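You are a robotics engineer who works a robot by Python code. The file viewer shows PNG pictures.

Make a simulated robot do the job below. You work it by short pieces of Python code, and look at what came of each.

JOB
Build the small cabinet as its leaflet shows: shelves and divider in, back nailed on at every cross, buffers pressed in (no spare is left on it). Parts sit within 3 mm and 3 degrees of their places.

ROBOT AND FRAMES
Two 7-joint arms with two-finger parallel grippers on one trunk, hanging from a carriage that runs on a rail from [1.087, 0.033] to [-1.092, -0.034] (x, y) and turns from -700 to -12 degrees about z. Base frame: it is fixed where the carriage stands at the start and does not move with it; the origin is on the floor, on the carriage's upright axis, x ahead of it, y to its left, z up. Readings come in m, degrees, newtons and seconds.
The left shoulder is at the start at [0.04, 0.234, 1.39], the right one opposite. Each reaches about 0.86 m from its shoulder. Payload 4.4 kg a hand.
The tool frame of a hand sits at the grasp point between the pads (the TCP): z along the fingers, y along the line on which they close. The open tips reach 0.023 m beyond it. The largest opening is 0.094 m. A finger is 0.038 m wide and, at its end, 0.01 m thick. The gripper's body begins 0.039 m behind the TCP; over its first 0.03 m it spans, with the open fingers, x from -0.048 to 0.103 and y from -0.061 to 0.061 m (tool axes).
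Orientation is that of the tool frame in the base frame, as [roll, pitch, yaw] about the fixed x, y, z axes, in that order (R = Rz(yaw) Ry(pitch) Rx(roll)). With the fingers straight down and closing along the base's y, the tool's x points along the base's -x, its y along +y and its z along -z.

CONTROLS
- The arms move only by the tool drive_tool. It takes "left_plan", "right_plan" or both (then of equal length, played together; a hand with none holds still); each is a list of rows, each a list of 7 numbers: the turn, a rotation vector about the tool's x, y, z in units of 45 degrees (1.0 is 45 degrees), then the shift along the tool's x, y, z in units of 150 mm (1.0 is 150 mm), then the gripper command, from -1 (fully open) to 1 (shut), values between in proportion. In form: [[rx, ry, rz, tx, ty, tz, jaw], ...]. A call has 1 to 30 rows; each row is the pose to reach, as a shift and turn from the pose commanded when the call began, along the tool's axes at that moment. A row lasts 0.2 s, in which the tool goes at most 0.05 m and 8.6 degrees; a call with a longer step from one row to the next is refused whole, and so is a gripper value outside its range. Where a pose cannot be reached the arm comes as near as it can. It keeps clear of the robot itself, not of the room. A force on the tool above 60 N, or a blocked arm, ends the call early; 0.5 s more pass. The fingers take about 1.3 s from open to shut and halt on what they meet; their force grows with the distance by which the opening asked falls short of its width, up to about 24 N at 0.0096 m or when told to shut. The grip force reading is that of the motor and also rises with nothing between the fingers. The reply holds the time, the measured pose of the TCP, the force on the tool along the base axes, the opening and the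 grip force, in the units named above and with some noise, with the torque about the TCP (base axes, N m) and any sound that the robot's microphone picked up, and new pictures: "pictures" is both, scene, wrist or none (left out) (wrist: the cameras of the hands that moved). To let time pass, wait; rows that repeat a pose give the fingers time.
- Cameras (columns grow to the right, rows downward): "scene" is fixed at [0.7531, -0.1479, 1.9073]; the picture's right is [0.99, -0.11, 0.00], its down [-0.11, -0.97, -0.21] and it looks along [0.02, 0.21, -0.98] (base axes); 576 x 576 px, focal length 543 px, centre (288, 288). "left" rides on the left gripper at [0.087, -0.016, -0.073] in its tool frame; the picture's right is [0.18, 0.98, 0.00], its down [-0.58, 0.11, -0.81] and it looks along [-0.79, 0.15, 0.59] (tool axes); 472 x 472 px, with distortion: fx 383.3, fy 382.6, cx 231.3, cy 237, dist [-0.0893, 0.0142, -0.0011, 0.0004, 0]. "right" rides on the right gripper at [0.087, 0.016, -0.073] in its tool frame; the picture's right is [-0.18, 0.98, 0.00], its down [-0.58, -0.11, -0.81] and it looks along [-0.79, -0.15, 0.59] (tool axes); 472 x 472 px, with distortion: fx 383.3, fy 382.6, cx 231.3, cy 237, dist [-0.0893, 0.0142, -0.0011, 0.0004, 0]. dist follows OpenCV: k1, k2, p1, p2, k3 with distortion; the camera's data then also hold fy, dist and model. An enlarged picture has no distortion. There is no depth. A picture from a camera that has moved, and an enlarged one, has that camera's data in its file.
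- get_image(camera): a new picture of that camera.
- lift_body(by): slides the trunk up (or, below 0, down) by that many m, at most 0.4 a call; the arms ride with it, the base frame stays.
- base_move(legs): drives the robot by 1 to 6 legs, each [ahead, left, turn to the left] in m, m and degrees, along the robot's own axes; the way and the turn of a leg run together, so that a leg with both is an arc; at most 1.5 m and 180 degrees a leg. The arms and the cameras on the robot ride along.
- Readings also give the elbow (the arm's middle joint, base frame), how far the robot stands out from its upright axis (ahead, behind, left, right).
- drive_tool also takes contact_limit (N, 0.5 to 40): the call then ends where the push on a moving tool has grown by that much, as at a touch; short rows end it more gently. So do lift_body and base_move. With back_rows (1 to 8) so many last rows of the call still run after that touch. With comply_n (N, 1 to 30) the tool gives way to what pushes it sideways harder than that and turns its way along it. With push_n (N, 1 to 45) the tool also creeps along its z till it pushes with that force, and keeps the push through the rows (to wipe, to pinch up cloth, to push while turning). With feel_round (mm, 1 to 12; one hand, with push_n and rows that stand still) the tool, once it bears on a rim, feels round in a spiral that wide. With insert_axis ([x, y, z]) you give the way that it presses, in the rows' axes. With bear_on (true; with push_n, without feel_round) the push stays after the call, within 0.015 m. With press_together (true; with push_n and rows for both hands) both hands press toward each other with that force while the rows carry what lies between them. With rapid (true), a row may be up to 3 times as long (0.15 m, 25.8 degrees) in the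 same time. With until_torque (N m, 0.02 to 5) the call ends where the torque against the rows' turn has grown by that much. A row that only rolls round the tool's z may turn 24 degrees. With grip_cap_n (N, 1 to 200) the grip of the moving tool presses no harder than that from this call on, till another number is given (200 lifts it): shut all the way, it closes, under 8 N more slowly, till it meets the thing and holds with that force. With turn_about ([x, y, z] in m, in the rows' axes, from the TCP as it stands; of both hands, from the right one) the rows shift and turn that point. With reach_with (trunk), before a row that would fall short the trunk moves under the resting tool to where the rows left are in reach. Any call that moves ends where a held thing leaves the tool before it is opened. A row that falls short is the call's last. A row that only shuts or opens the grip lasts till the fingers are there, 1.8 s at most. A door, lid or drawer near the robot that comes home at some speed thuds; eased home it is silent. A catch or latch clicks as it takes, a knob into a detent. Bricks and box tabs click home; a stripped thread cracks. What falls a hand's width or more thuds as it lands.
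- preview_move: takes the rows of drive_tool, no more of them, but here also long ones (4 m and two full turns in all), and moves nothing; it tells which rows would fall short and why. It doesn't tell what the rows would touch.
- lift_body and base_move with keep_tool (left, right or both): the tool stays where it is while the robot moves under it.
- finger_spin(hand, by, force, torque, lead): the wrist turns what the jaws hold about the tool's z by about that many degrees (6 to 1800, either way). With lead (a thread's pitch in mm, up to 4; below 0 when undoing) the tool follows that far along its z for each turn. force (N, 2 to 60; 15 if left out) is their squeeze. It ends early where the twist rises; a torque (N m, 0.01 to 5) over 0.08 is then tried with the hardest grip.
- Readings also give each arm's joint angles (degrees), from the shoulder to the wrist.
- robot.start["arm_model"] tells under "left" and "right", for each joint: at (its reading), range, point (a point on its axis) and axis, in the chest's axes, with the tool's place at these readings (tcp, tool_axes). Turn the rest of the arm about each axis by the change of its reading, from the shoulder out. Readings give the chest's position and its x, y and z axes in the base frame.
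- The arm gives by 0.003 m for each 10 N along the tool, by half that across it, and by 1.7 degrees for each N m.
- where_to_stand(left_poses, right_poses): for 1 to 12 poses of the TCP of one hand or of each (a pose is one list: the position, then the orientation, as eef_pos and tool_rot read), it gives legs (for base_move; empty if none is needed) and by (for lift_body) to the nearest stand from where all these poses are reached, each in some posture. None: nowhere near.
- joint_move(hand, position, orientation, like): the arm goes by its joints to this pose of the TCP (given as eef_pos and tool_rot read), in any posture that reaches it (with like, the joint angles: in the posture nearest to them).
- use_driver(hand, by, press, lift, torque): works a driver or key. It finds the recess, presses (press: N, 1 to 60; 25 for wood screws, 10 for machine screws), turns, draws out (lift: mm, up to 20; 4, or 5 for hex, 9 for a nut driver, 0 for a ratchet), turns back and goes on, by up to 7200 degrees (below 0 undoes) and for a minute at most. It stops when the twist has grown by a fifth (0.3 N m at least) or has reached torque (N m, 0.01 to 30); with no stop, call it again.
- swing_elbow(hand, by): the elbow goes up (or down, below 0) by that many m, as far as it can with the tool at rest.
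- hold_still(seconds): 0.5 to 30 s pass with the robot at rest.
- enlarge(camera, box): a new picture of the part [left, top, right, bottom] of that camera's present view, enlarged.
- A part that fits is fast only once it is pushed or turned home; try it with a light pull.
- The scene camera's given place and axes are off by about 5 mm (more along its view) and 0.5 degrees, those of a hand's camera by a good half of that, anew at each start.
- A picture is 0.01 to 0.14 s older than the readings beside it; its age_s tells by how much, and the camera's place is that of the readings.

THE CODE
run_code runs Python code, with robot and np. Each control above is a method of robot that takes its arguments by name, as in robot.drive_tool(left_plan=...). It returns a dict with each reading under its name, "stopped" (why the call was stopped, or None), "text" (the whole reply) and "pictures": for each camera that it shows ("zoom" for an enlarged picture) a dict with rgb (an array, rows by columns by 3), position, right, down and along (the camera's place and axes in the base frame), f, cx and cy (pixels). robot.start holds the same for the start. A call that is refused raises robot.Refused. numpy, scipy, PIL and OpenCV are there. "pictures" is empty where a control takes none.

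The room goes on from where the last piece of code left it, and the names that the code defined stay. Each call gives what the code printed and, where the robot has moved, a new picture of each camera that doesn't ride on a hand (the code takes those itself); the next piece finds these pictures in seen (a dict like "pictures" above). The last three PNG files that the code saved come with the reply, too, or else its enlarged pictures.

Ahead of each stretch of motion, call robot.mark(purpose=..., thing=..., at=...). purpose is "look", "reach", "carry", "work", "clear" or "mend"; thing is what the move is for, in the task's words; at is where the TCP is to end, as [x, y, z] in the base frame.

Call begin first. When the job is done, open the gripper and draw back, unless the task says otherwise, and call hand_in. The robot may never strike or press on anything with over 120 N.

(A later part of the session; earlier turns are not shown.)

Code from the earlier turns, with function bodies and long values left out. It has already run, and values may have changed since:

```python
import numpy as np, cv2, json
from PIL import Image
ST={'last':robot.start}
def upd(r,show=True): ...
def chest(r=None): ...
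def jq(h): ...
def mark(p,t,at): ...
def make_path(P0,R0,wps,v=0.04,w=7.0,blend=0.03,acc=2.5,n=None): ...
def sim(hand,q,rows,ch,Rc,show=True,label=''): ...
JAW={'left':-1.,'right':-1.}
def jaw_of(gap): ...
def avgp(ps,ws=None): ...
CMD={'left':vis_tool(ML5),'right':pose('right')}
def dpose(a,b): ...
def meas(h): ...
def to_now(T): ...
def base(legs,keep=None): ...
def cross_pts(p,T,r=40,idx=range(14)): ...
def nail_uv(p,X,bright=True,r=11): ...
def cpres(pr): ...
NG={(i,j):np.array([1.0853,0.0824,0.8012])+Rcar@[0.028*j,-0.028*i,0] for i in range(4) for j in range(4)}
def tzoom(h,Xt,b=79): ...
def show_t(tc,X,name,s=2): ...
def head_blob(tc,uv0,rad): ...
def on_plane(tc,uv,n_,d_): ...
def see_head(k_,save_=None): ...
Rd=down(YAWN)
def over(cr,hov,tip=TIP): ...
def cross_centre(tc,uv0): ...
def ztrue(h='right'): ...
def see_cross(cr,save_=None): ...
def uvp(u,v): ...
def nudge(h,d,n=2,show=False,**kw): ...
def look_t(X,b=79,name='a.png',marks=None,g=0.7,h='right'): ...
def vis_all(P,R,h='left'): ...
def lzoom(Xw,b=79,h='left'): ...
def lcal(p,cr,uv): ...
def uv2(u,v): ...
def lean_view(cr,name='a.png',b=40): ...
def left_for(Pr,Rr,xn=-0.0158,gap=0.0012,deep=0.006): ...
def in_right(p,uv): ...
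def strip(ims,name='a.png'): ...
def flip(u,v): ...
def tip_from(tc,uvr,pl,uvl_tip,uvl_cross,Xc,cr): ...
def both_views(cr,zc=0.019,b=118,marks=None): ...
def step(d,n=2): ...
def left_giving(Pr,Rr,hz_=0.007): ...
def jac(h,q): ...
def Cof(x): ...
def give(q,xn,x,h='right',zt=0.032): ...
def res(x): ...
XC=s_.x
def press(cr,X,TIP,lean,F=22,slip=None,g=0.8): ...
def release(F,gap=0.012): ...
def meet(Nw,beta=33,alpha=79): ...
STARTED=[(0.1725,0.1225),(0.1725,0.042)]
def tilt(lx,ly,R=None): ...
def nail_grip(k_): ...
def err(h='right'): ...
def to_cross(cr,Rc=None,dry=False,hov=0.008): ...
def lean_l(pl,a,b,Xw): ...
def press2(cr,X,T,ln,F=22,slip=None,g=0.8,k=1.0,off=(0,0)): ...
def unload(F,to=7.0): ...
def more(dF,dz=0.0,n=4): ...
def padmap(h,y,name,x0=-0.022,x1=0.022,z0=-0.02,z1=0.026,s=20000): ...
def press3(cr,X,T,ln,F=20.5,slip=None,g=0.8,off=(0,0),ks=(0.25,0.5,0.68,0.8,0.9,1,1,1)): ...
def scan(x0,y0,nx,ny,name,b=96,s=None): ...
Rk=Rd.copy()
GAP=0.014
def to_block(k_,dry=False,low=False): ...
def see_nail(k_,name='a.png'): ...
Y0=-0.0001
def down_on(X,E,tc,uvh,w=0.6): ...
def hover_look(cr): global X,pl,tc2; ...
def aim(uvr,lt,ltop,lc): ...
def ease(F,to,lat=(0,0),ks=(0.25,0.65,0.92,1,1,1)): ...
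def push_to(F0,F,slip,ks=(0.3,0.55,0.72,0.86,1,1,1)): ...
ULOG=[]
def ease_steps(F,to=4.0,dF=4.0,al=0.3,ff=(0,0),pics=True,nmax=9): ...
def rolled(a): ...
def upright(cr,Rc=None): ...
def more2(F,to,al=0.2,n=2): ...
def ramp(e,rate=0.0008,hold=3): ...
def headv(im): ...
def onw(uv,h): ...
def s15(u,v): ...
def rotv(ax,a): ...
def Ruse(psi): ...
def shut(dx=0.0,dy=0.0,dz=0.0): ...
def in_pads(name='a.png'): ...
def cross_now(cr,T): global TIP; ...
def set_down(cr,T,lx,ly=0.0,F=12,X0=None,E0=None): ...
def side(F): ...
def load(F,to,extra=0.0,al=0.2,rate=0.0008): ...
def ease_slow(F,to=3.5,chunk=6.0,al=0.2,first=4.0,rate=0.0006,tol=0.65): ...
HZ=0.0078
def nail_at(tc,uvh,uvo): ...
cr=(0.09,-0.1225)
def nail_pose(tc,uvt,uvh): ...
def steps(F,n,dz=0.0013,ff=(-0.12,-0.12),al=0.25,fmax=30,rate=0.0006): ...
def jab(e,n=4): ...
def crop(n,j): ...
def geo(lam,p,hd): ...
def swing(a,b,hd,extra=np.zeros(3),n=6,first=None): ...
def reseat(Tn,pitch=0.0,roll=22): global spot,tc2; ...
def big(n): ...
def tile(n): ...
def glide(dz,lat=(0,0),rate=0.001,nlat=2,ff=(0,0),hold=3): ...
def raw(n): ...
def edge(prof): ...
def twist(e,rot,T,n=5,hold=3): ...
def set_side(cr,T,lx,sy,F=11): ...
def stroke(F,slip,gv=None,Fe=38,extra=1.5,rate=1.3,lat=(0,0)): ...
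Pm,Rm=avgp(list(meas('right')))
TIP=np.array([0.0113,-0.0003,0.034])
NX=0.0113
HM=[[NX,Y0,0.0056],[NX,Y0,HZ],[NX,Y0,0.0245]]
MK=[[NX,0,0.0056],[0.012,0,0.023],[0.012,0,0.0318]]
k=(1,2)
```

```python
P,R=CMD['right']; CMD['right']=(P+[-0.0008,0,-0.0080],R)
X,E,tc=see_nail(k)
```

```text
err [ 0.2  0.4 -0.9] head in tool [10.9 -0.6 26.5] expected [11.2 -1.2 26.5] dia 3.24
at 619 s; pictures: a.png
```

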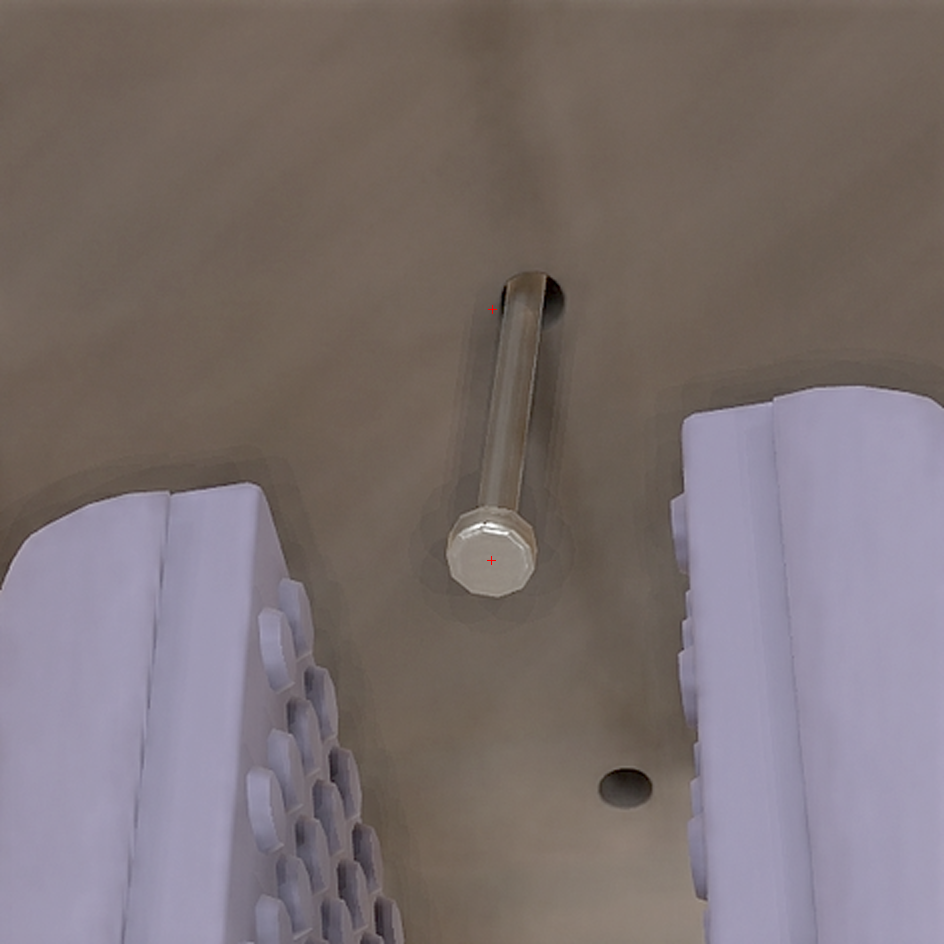

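```python
r=down_on(X,E,tc,(533,298)); tc=look_t([NX,0,0.015],100,marks=HM)
```

```text
hole [11.1  1.2 43.2] lean x,y (deg) [0.5 4. ]
down [-0.3  1.5 18.3] [1.1387, 0.0669, 0.8087] [0.5, -0.8, -0.4] None err [ 0.6  1.5 -0.7]
at 620 s; pictures: scene, a.png
```

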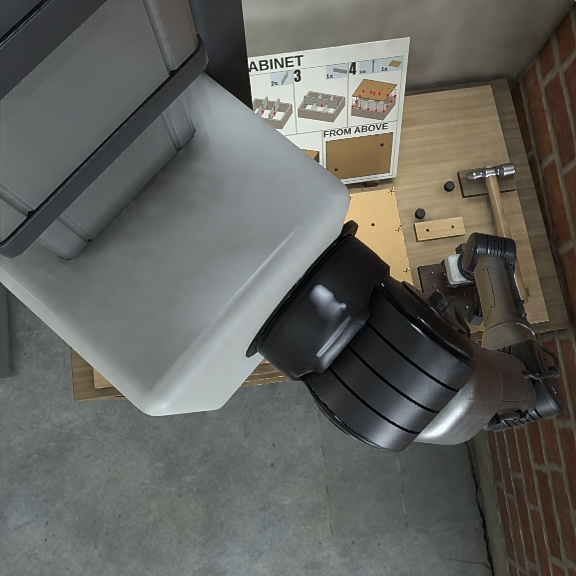

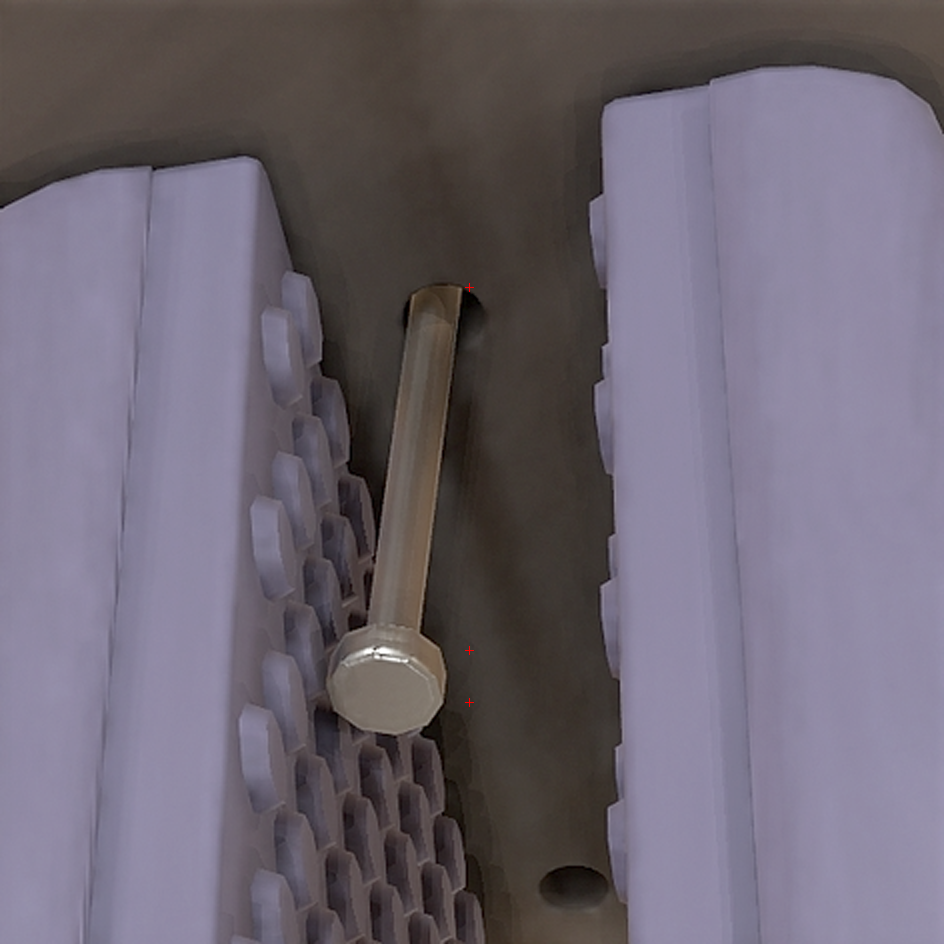

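```python
nail_at(tc,(385,693),(444,316))
r=shut(-1.6,-0.9); tc=look_t([NX,0,0.015],100,marks=HM)
```

```text
z 8.1 head [ 9.6 -3.   8.1] hole [10.  -1.2 24.8]
z 7.8 head [10.  -2.9  7.8] hole [10.3 -1.1 24.5]
z 8.5 head [ 9.3 -3.1  8.5] hole [ 9.7 -1.2 25.2]
shut 0.0022 24.2 [0.6, 0.6, 0.5]
at 621 s; pictures: scene, a.png
```

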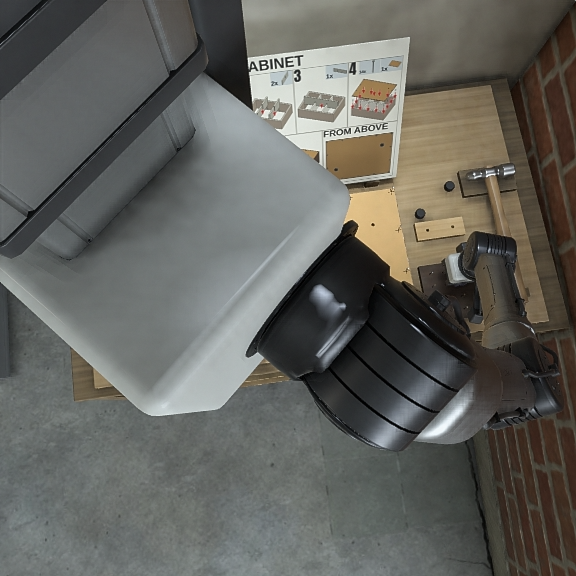

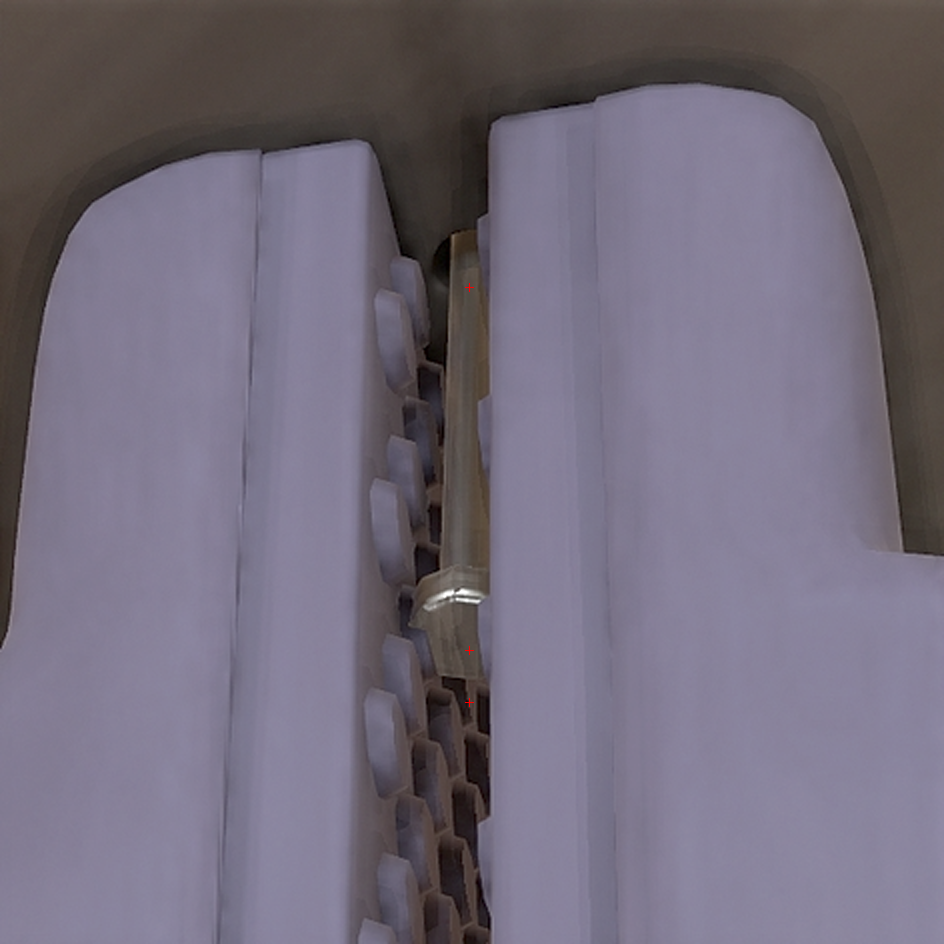

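```python
TIP=np.array([0.0118,0.0,0.0341]); cr=(0.0,-0.1225)
r=to_cross(cr,hov=0.007); hover_look(cr)
```

```text
sim 18 rows q [ -1.  40. -72. 117.  10. -78.  25.] elb [ 0.977 -0.281  1.185] err 0.0 0.0 margin 21.0 j 4 {}
t=625.0 stopped=None base=[0.6417, 0.0219, 42.7] chest_z=1.4924
 right: p=[0.8419, -0.0025, 0.9255] rot=[-180.0, 0.0, -88.0] F=[0.0, 0.1, -0.5] T=[0.01, -0.01, -0.02] gap=0.0022 grip=24.3 q=[-0.8, 40.2, -73.0, 116.8, 10.3, -77.9, 25.5] elb=[0.9802, -0.2789, 1.1861]
 extra: {"right joints allow a turn about the tool's z of": [210.0, -250.0]}
err [ 2.4 -0.1 -0.1]
cross in tool [10.   1.3 41.2] expected [11.8  0.  41.2] score 0.79
at 625 s; pictures: scene, b.png, a.png
```

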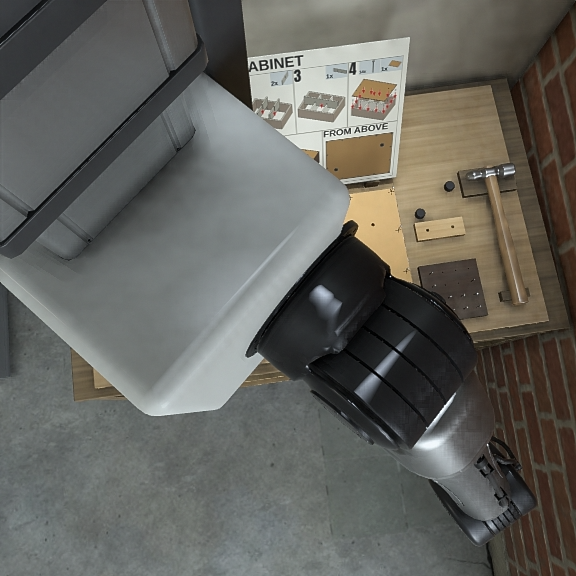

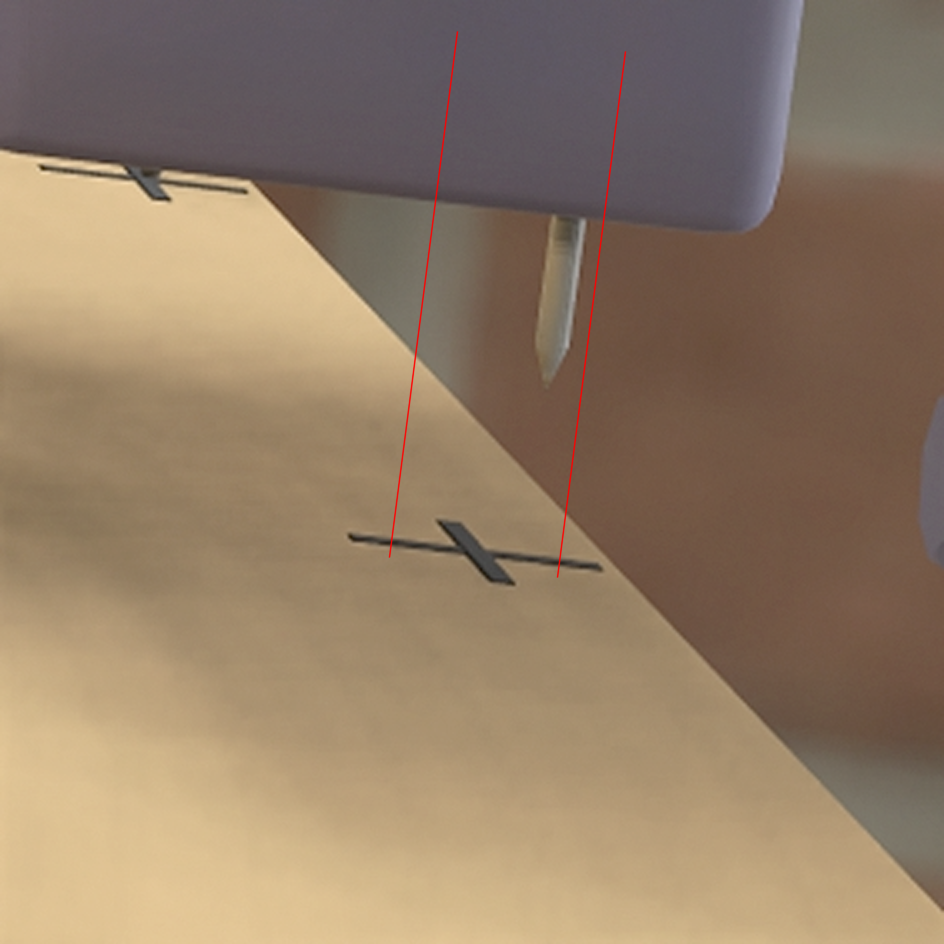

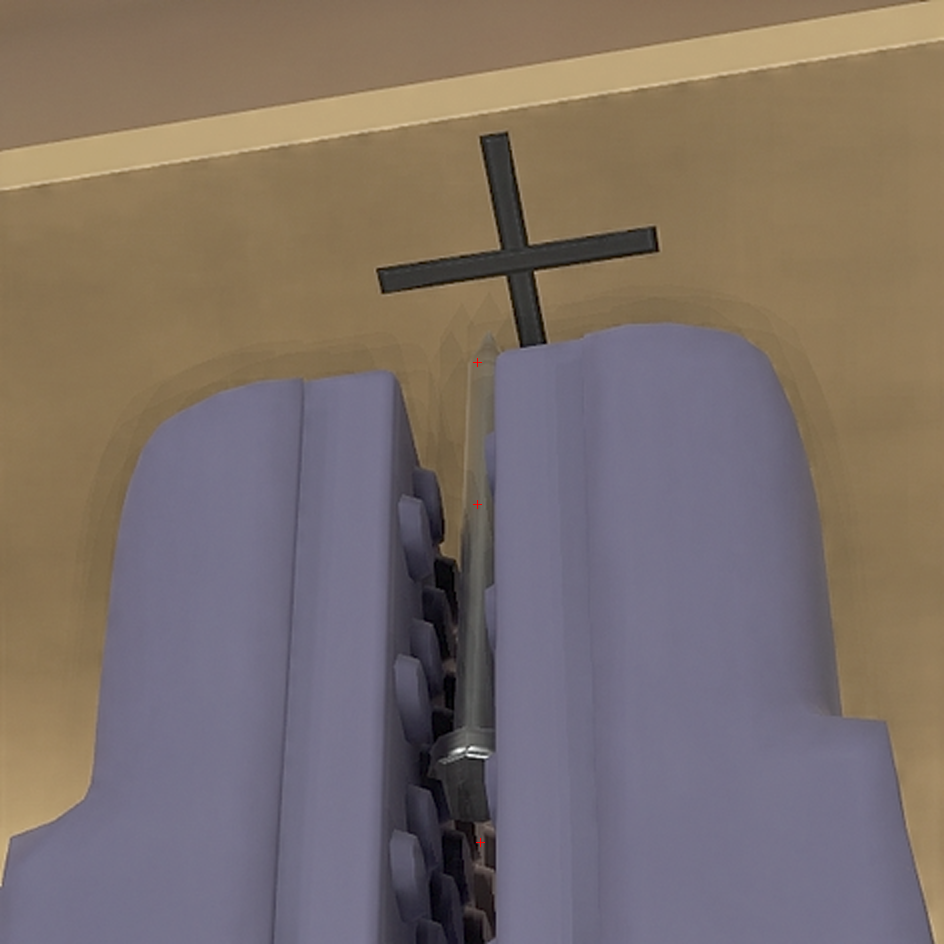

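```python
T_,lx=aim((488,332),(546,387),(569,218),(476,552))
def gv_here(): return Rd@give(jq('right'),NX,XC)[0]*0.001+np.array([0.00002,-0.00001,0.000005])
HD=T_-0.0262*np.array([np.sin(lx),0,np.cos(lx)]); print('head',(HD*1000).round(1))
GV=gv_here(); print(GV*1000)
F,im=set_side(cr,T_,lx,(T_[1]-Y0)*1000*0.6,F=15.5); ims=[im]; strip(ims); pl=lean_view(cr,'b.png',30)
```

```text
tip [12.51  0.52 32.88] cross [10.    1.34 41.17] lean -0.4
head [12.7  0.5  6.7]
[0.0248 0.0494 0.3433]
near: cross-tip (world) [-0.6 -1.5 -1.9] err [0.1 0.6 0.9] 0.79 [0.2, 0.1, 0.4]
down F [-0.04  0.65 13.68] head 584
at 628 s; pictures: scene, a.png, b.png
```

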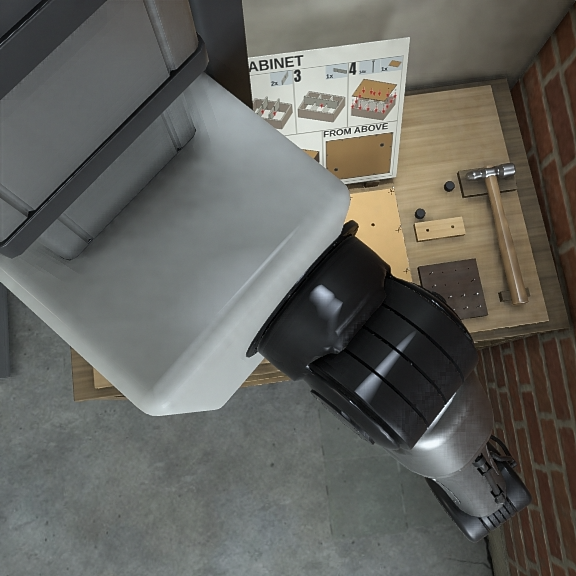

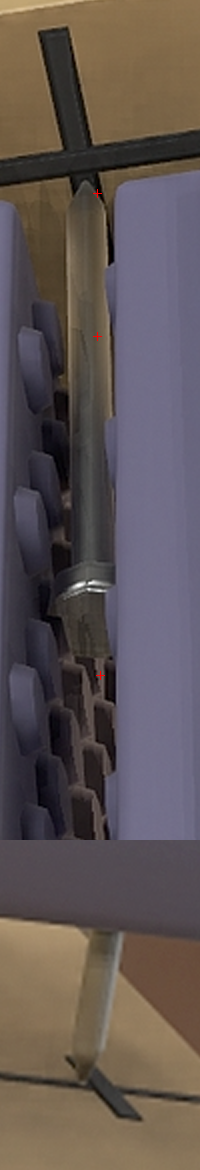

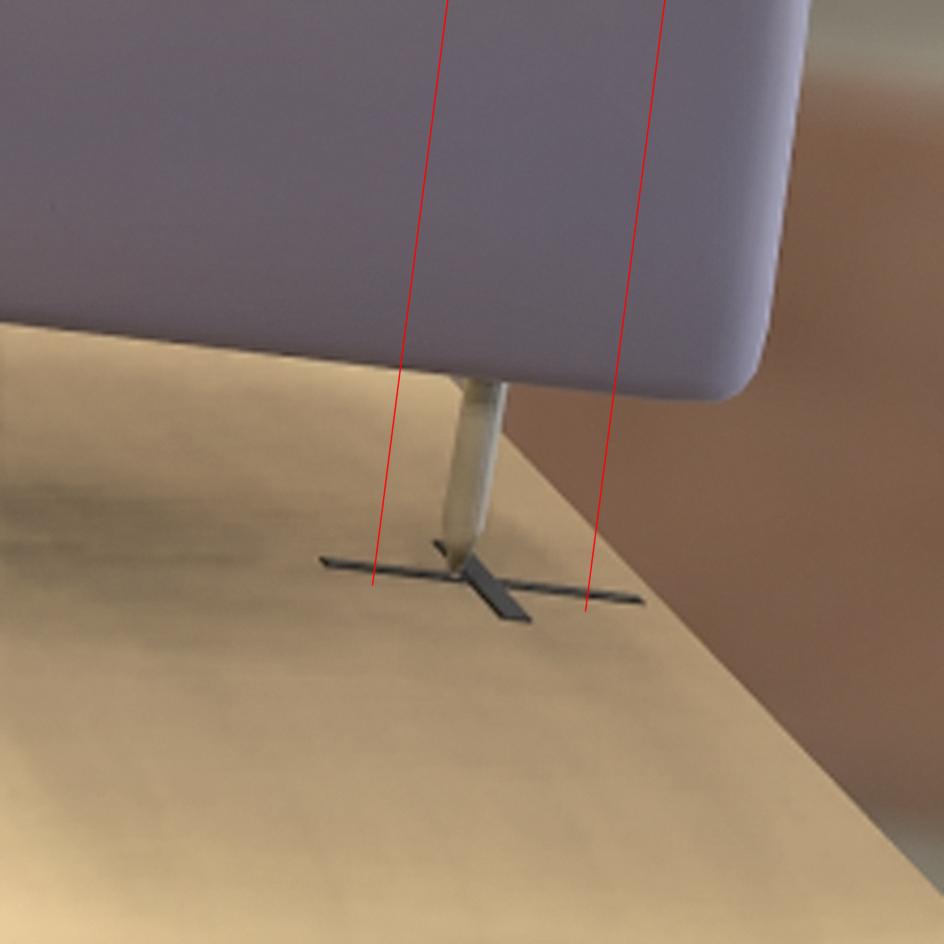

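```python
def stroke(F,slip,gv=None,Fe=38,extra=1.5,rate=1.3,lat=(0,0),Fl=29):
    """one unbroken press: slip to the catch, load up, and sink; all in mm"""
    gv=(GV if gv is None else gv)*1000
    b=-gv*max(0,15.7-F[2])+[lat[0],lat[1],-slip]; c=b-gv*(Fl-15.7)+[0,0,-Fl/14.6]; d=c+[0,0,-(Fe-Fl)*(gv[2]+1/14.6)-extra]
    K=np.array([np.zeros(3),b,c,d]); n=int(round(-d[2]/rate)); zs_=np.linspace(0,-d[2],n+1)[1:]
    pts=[np.array([np.interp(z,-K[:,2],K[:,j]) for j in range(3)])*0.001 for z in zs_]; pts+=[pts[-1]]*3
    P,R=CMD['right']; mark('work','nail',P+pts[-1]+np.array([0,0,gv[2]*Fe*0.001]))
    r=robot.drive_tool(right_plan=[[0,0,0,*(R.T@x/0.15),1] for x in pts],pictures='none'); upd(r,False); CMD['right']=(P+pts[-1],R)
    F=np.array(r['right_mean force']); ims.append(both_views(cr,marks=MK)); ULOG.append((cr,pts[-1],F,'stroke'))
    print('stroke',(pts[-1]*1000).round(1),'F',F,'z',r['right_eef_pos'][2],'head',headv(ims[-1]),r['stopped'] or ''); return F
F=stroke(F,1.7,lat=(0.0,0.8)); strip(ims); pl=lean_view(cr,'b.png',30)
```

```text
stroke [ -0.4   0.  -14.2] F [ 1.92 -2.84 28.28] z 0.9084 head 762
at 631 s; pictures: scene, a.png, b.png
```

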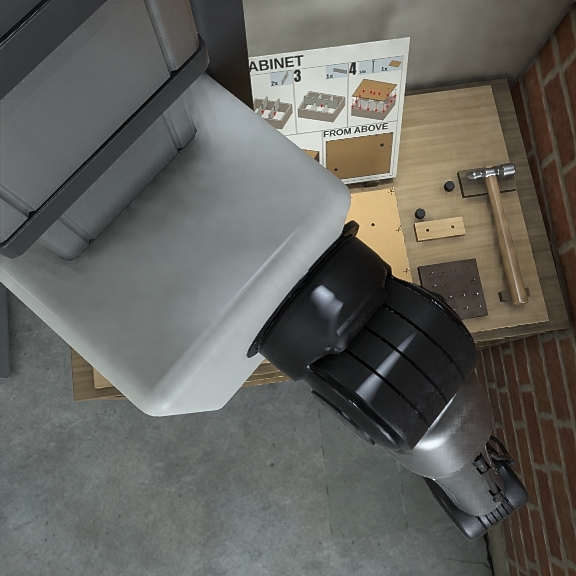

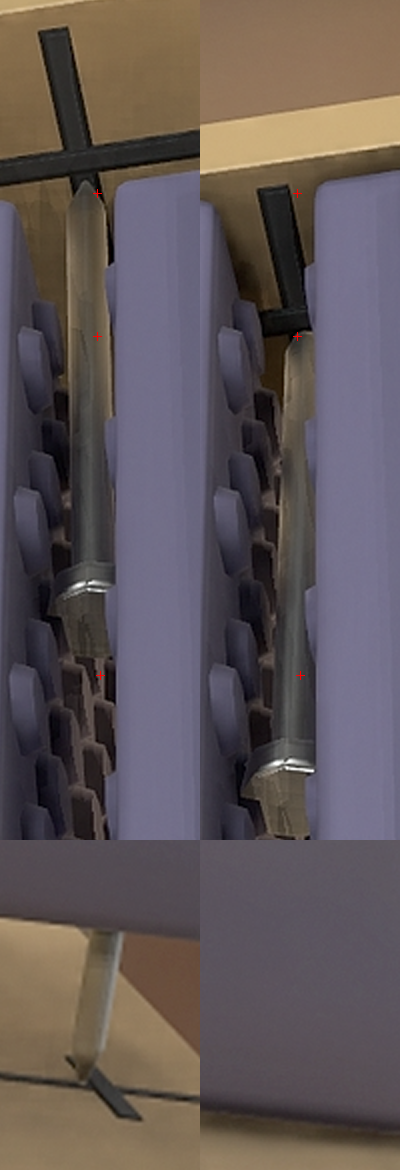

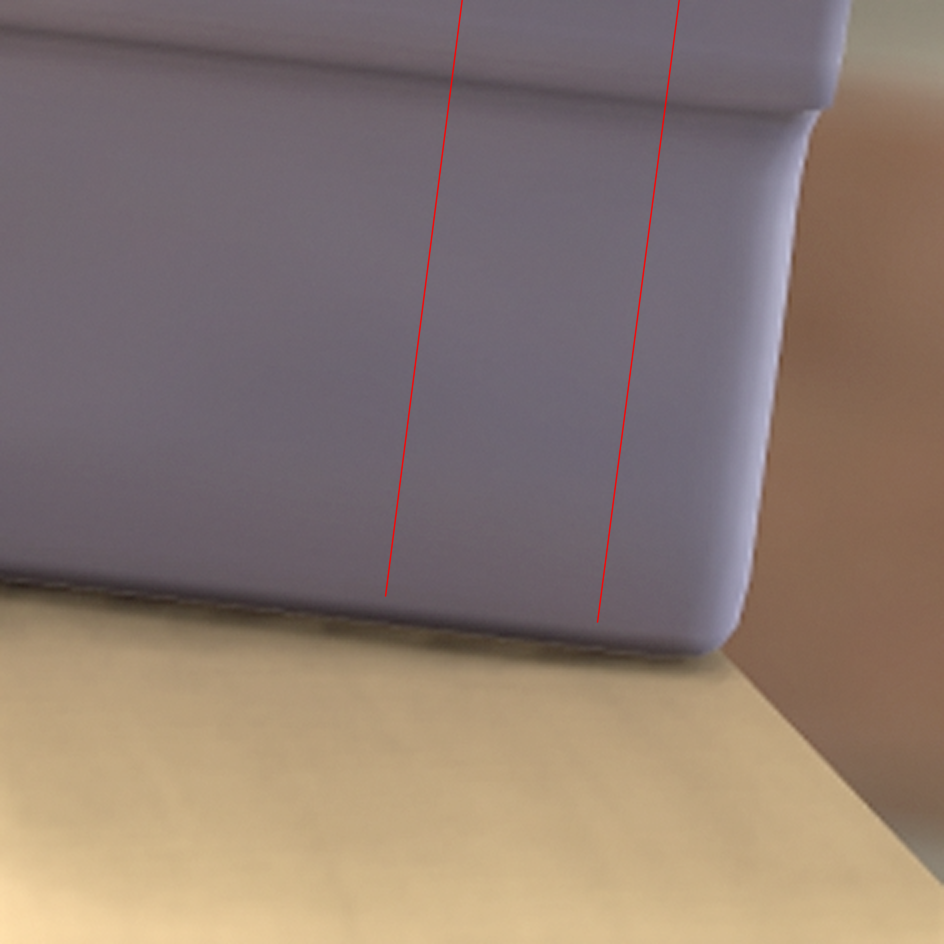

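```python
def point_view(x,name='b.png'):
    tc3=tzoom('right',np.array([x,0,0.0225]),40); a=np.clip((tc3['rgb']/255.)**0.6*255,0,255).astype(np.uint8)
    Image.fromarray(a[110:360,130:340]).resize((840,1000),Image.BICUBIC).save(name); return tc3
tc3=point_view(0.0115)
```

```text
at 631 s; pictures: b.png
```

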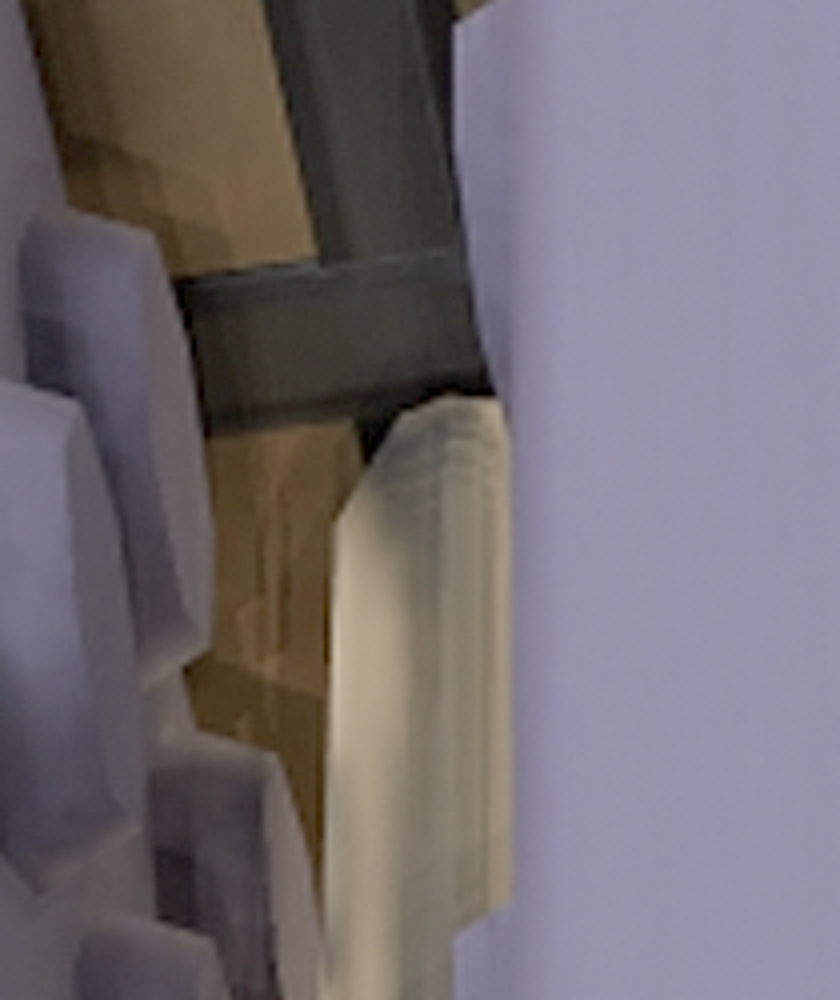

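```python
def let_go(name='a.png'):
    mark('clear','nail',CMD['right'][0]+[0,0,0.05])
    r=robot.drive_tool(right_plan=[[0,0,0,0,0,0,jaw_of(GAP)]],pictures='none'); upd(r,False); JAW['right']=jaw_of(GAP)
    print(r['time_s'],r['right_eef_pos'],r['right_contact_force'],r['stopped'],[l for l in r['text'].split('\n') if not l.startswith(('left','right','chest','time','trunk','robot','stands'))])
    return look_t([0.011,0,0.010],140,name,marks=[[0.011,Y0,0.0235]],g=0.6)
tc2=let_go()
```

```text
632.0 [0.8389, 0.0022, 0.9074] [0.2, 0.1, 0.0] None []
at 632 s; pictures: scene, a.png
```

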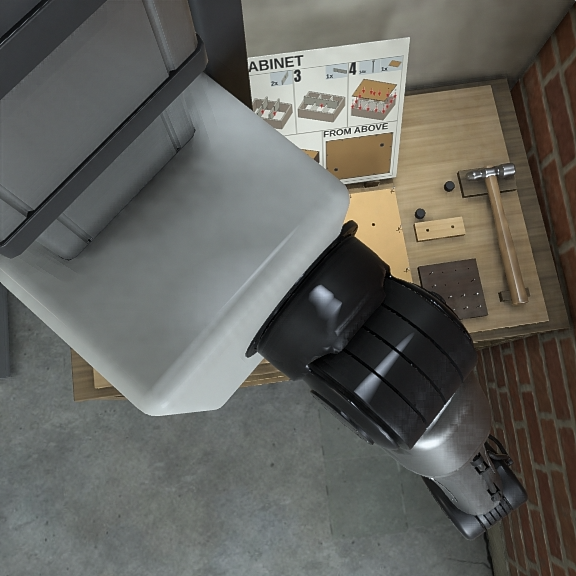

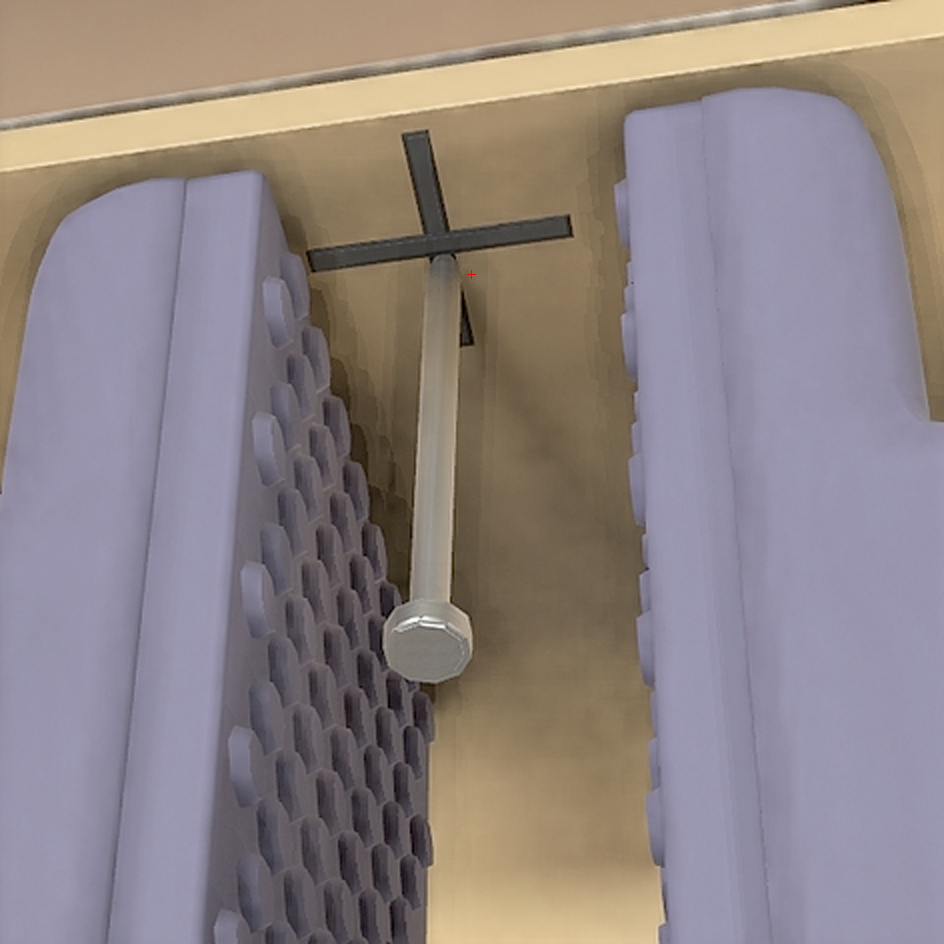

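```python
STARTED.append(cr); k=(1,3); r=to_block(k); X,E,tc=see_nail(k)
pl=lean_view(cr,'b.png',60)
```

```text
sim 17 rows q [ 24.  34. -62.  62.  48. -55. -21.] elb [ 1.063 -0.162  1.203] err 0.0 0.0 margin 22.0 j 4 {}
at block [1.17, 0.0668, 0.8348] None
err [ 1.4 -0.4  0.8] head in tool [ 8.7  0.8 33.2] expected [ 9.9  0.4 33.2] dia 3.3
at 636 s; pictures: scene, a.png, b.png
```

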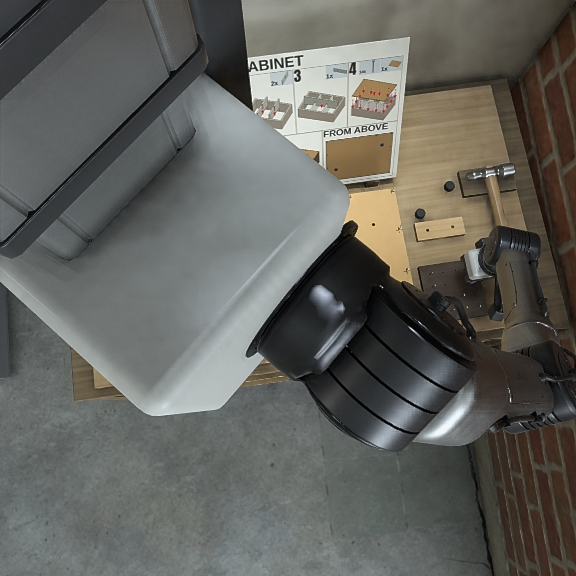

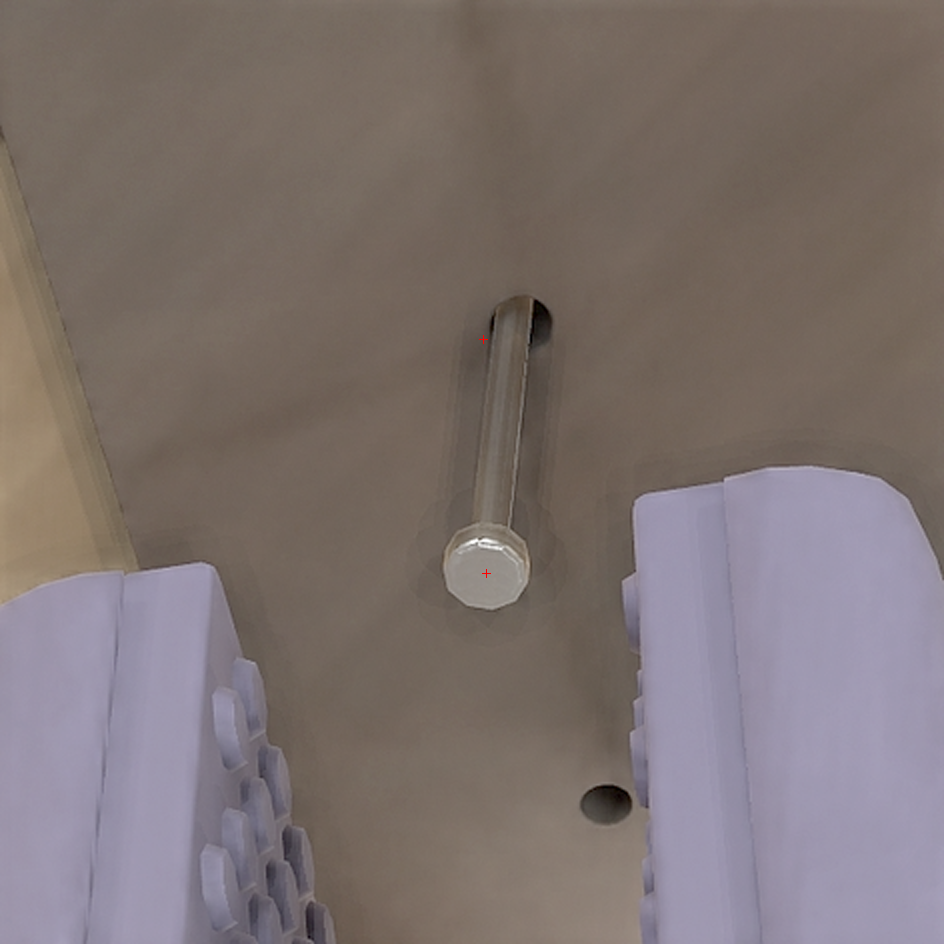

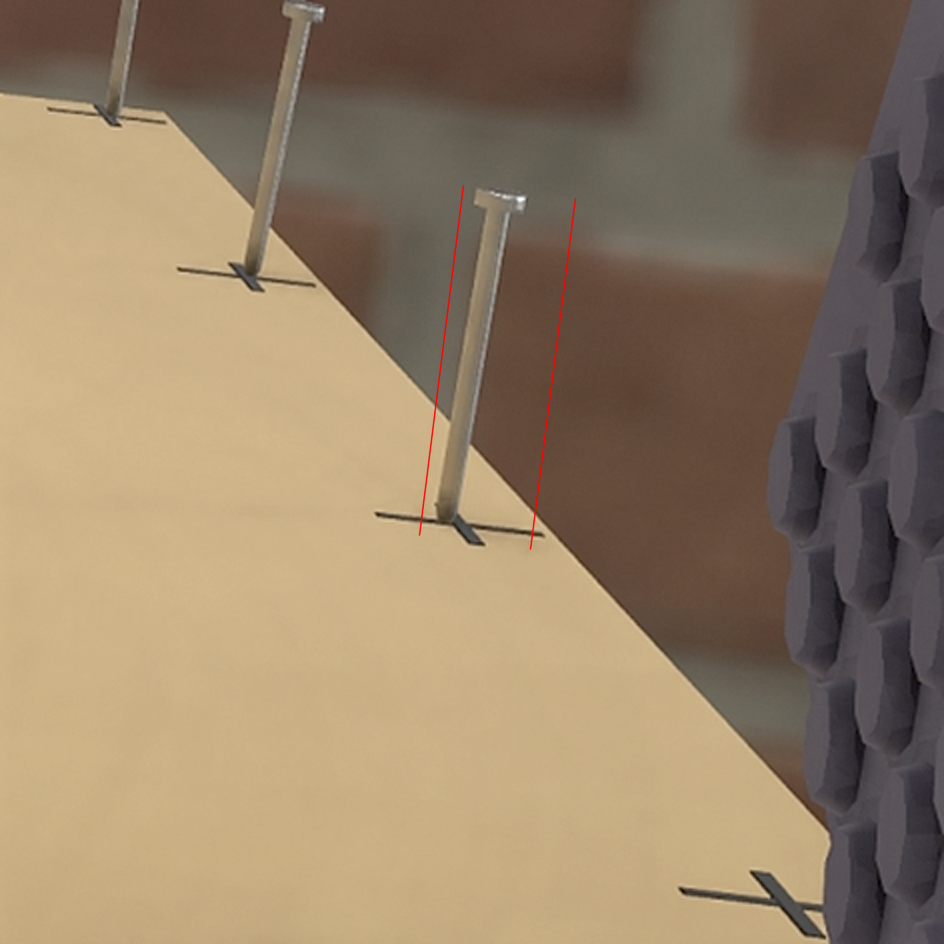

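```python
r=down_on(X,E,tc,(521,322)); tc=look_t([NX,0,0.015],100,marks=HM)
```

```text
hole [ 9.2  2.5 49.9] lean x,y (deg) [1.1 3.9]
down [-1.8  2.4 25.7] [1.1686, 0.0688, 0.8087] [0.3, 0.0, -0.8] None err [ 0.9 -0.9  0.1]
at 637 s; pictures: scene, a.png
```

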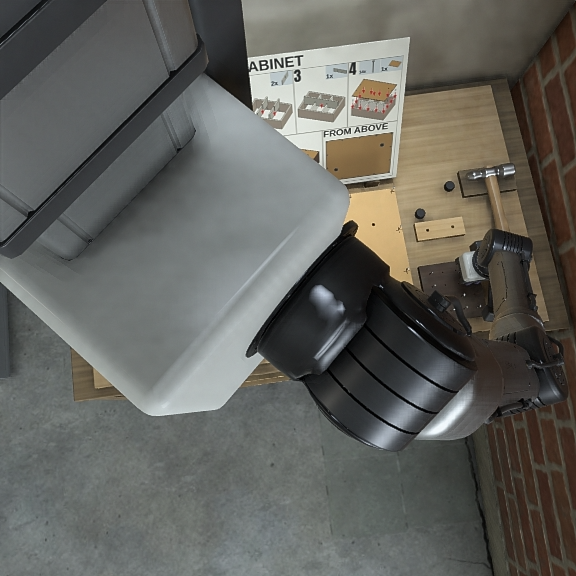

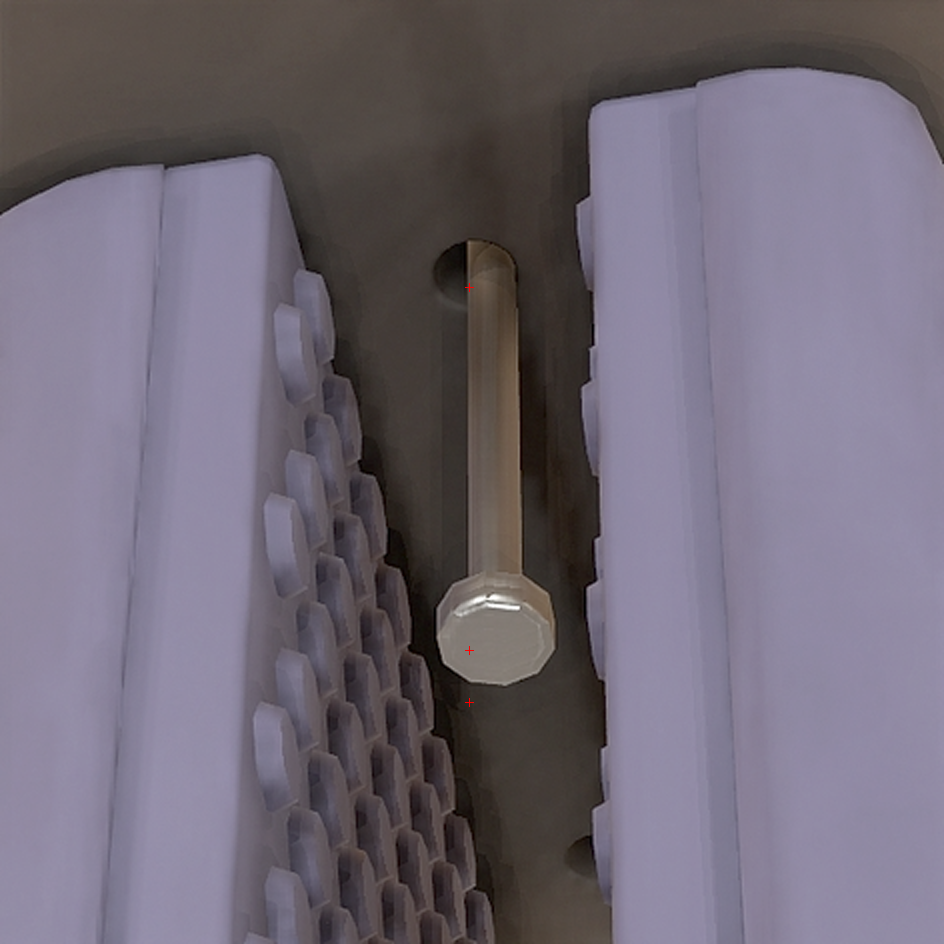

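```python
nail_at(tc,(496,643),(476,272))
r=shut(); assert r['right_finger_gap']>0.0015
TIP=np.array([0.0117,0.0,0.0341]); cr=(-0.09,-0.1225)
r=to_cross(cr,hov=0.007); hover_look(cr)
```

```text
z 8.0 head [11.3  0.7  8. ] hole [11.8  0.2 24.7]
z 7.8 head [11.4  0.7  7.8] hole [11.9  0.2 24.5]
z 8.5 head [10.8  0.6  8.5] hole [11.3  0.1 25.2]
shut 0.0021 24.3 [-2.1, -0.1, 3.4]
sim 21 rows q [ -5.  32. -79. 116.   0. -83.  32.] elb [ 0.927 -0.269  1.159] err 0.0 0.0 margin 20.0 j 4 {}
t=642.4 stopped=None base=[0.6417, 0.0219, 42.7] chest_z=1.4917
 right: p=[0.7492, -0.004, 0.9253] rot=[-179.9, -0.1, -87.9] F=[0.3, 0.2, 0.2] T=[0.01, -0.01, 0.01] gap=0.0021 grip=24.1 q=[-5.9, 32.2, -78.7, 115.5, 0.0, -82.8, 31.3] elb=[0.928, -0.2708, 1.1589]
 extra: {"right joints allow a turn about the tool's z of": [190.0, -260.0]}
err [1.2 0.6 0.3]
cross in tool [ 9.   0.4 40.9] expected [11.7 -0.  40.9] score 0.71
at 642 s; pictures: scene, b.png, a.png
```

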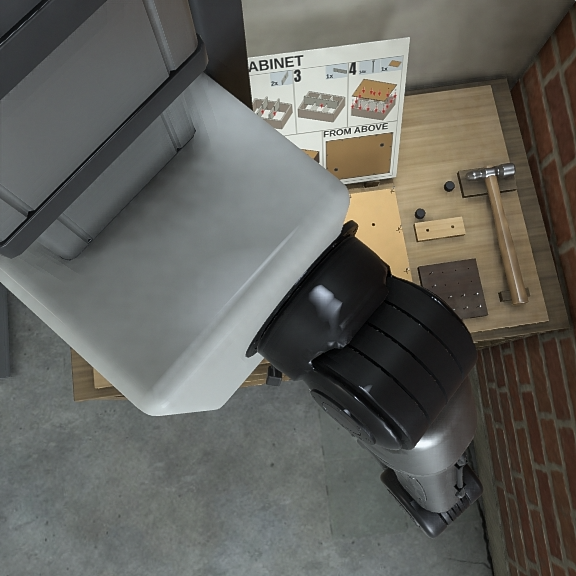

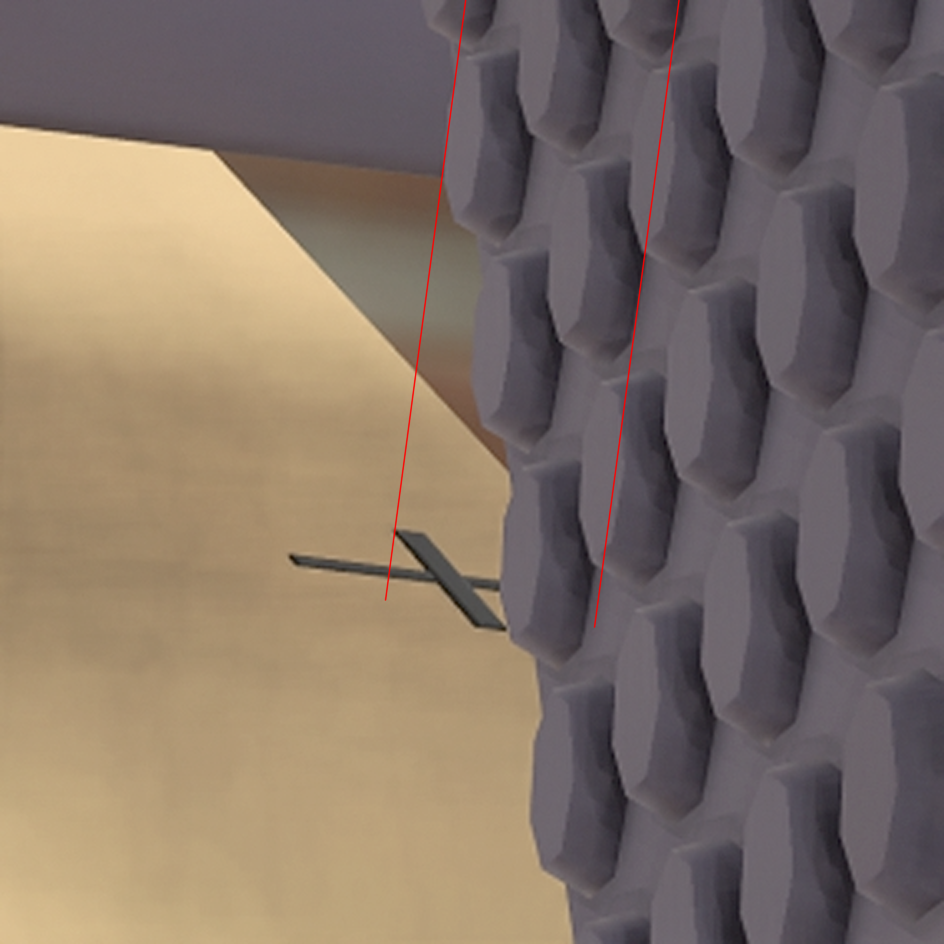

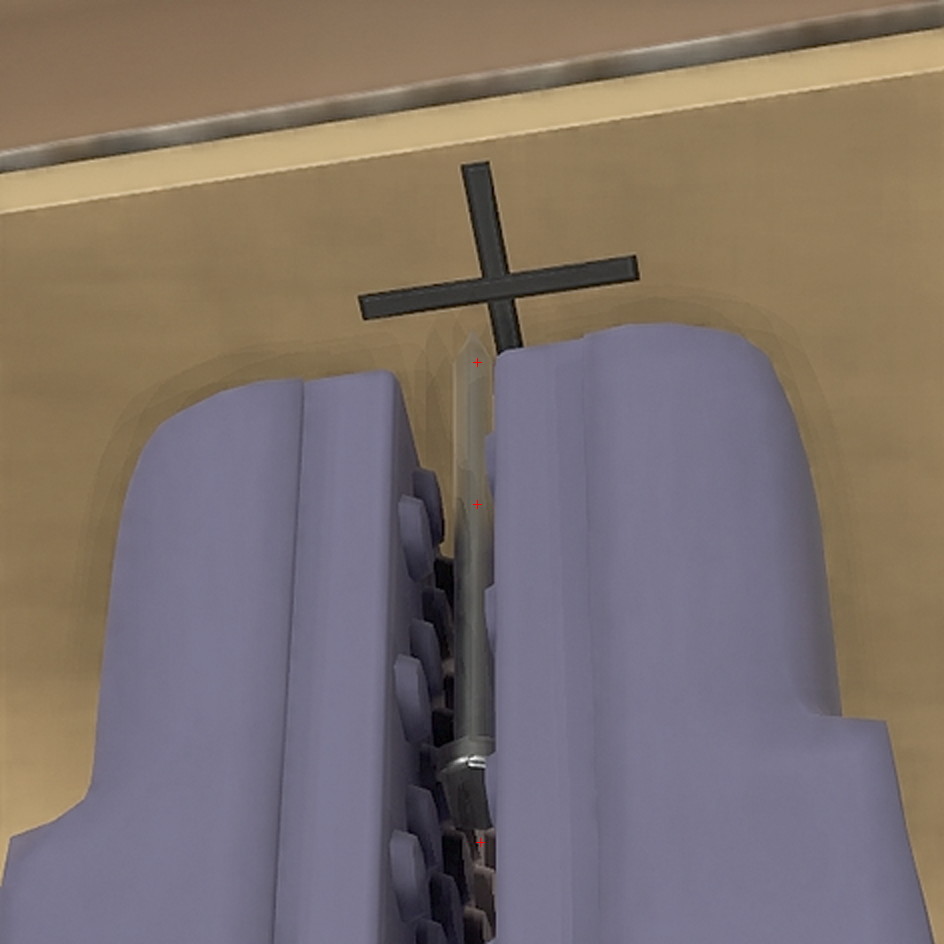

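```python
def aim1(uvt,vh,hz_=0.0078):
    lx=np.radians((vh-uvt[1]-418)/9.2); T_=on_plane(tc2,uv2(*uvt),np.array([0,0,1.]),hz_+0.0262*np.cos(lx))
    print('tip',(T_*1000).round(2),'cross',(X*1000).round(2),'lean',np.degrees(lx).round(1)); return T_,lx
def big_view(name='b.png'):
    a=ims[-1][:840]; Image.fromarray(np.hstack([cv2.resize(a[40:330],None,fx=3,fy=3,interpolation=cv2.INTER_CUBIC),cv2.resize(a[480:770],None,fx=3,fy=3,interpolation=cv2.INTER_CUBIC)])).save(name)
T_,lx=aim1((471,333),761,0.0073)
GV=gv_here(); print(GV*1000)
F,im=set_side(cr,T_,lx,(T_[1]-Y0)*1000*0.6,F=15.5); ims=[im]; strip(ims)
```

```text
tip [12.17 -0.23 33.5 ] cross [ 8.98  0.38 40.86] lean 1.1
[-0.0153  0.0403  0.3463]
near: cross-tip (world) [-0.8 -1.1 -2.9] err [ 0.2 -0.2 -0.1] 0.79 [-0.6, 0.6, 0.5]
down F [-0.22 -0.6  14.83] head 594
at 645 s; pictures: scene, a.png
```

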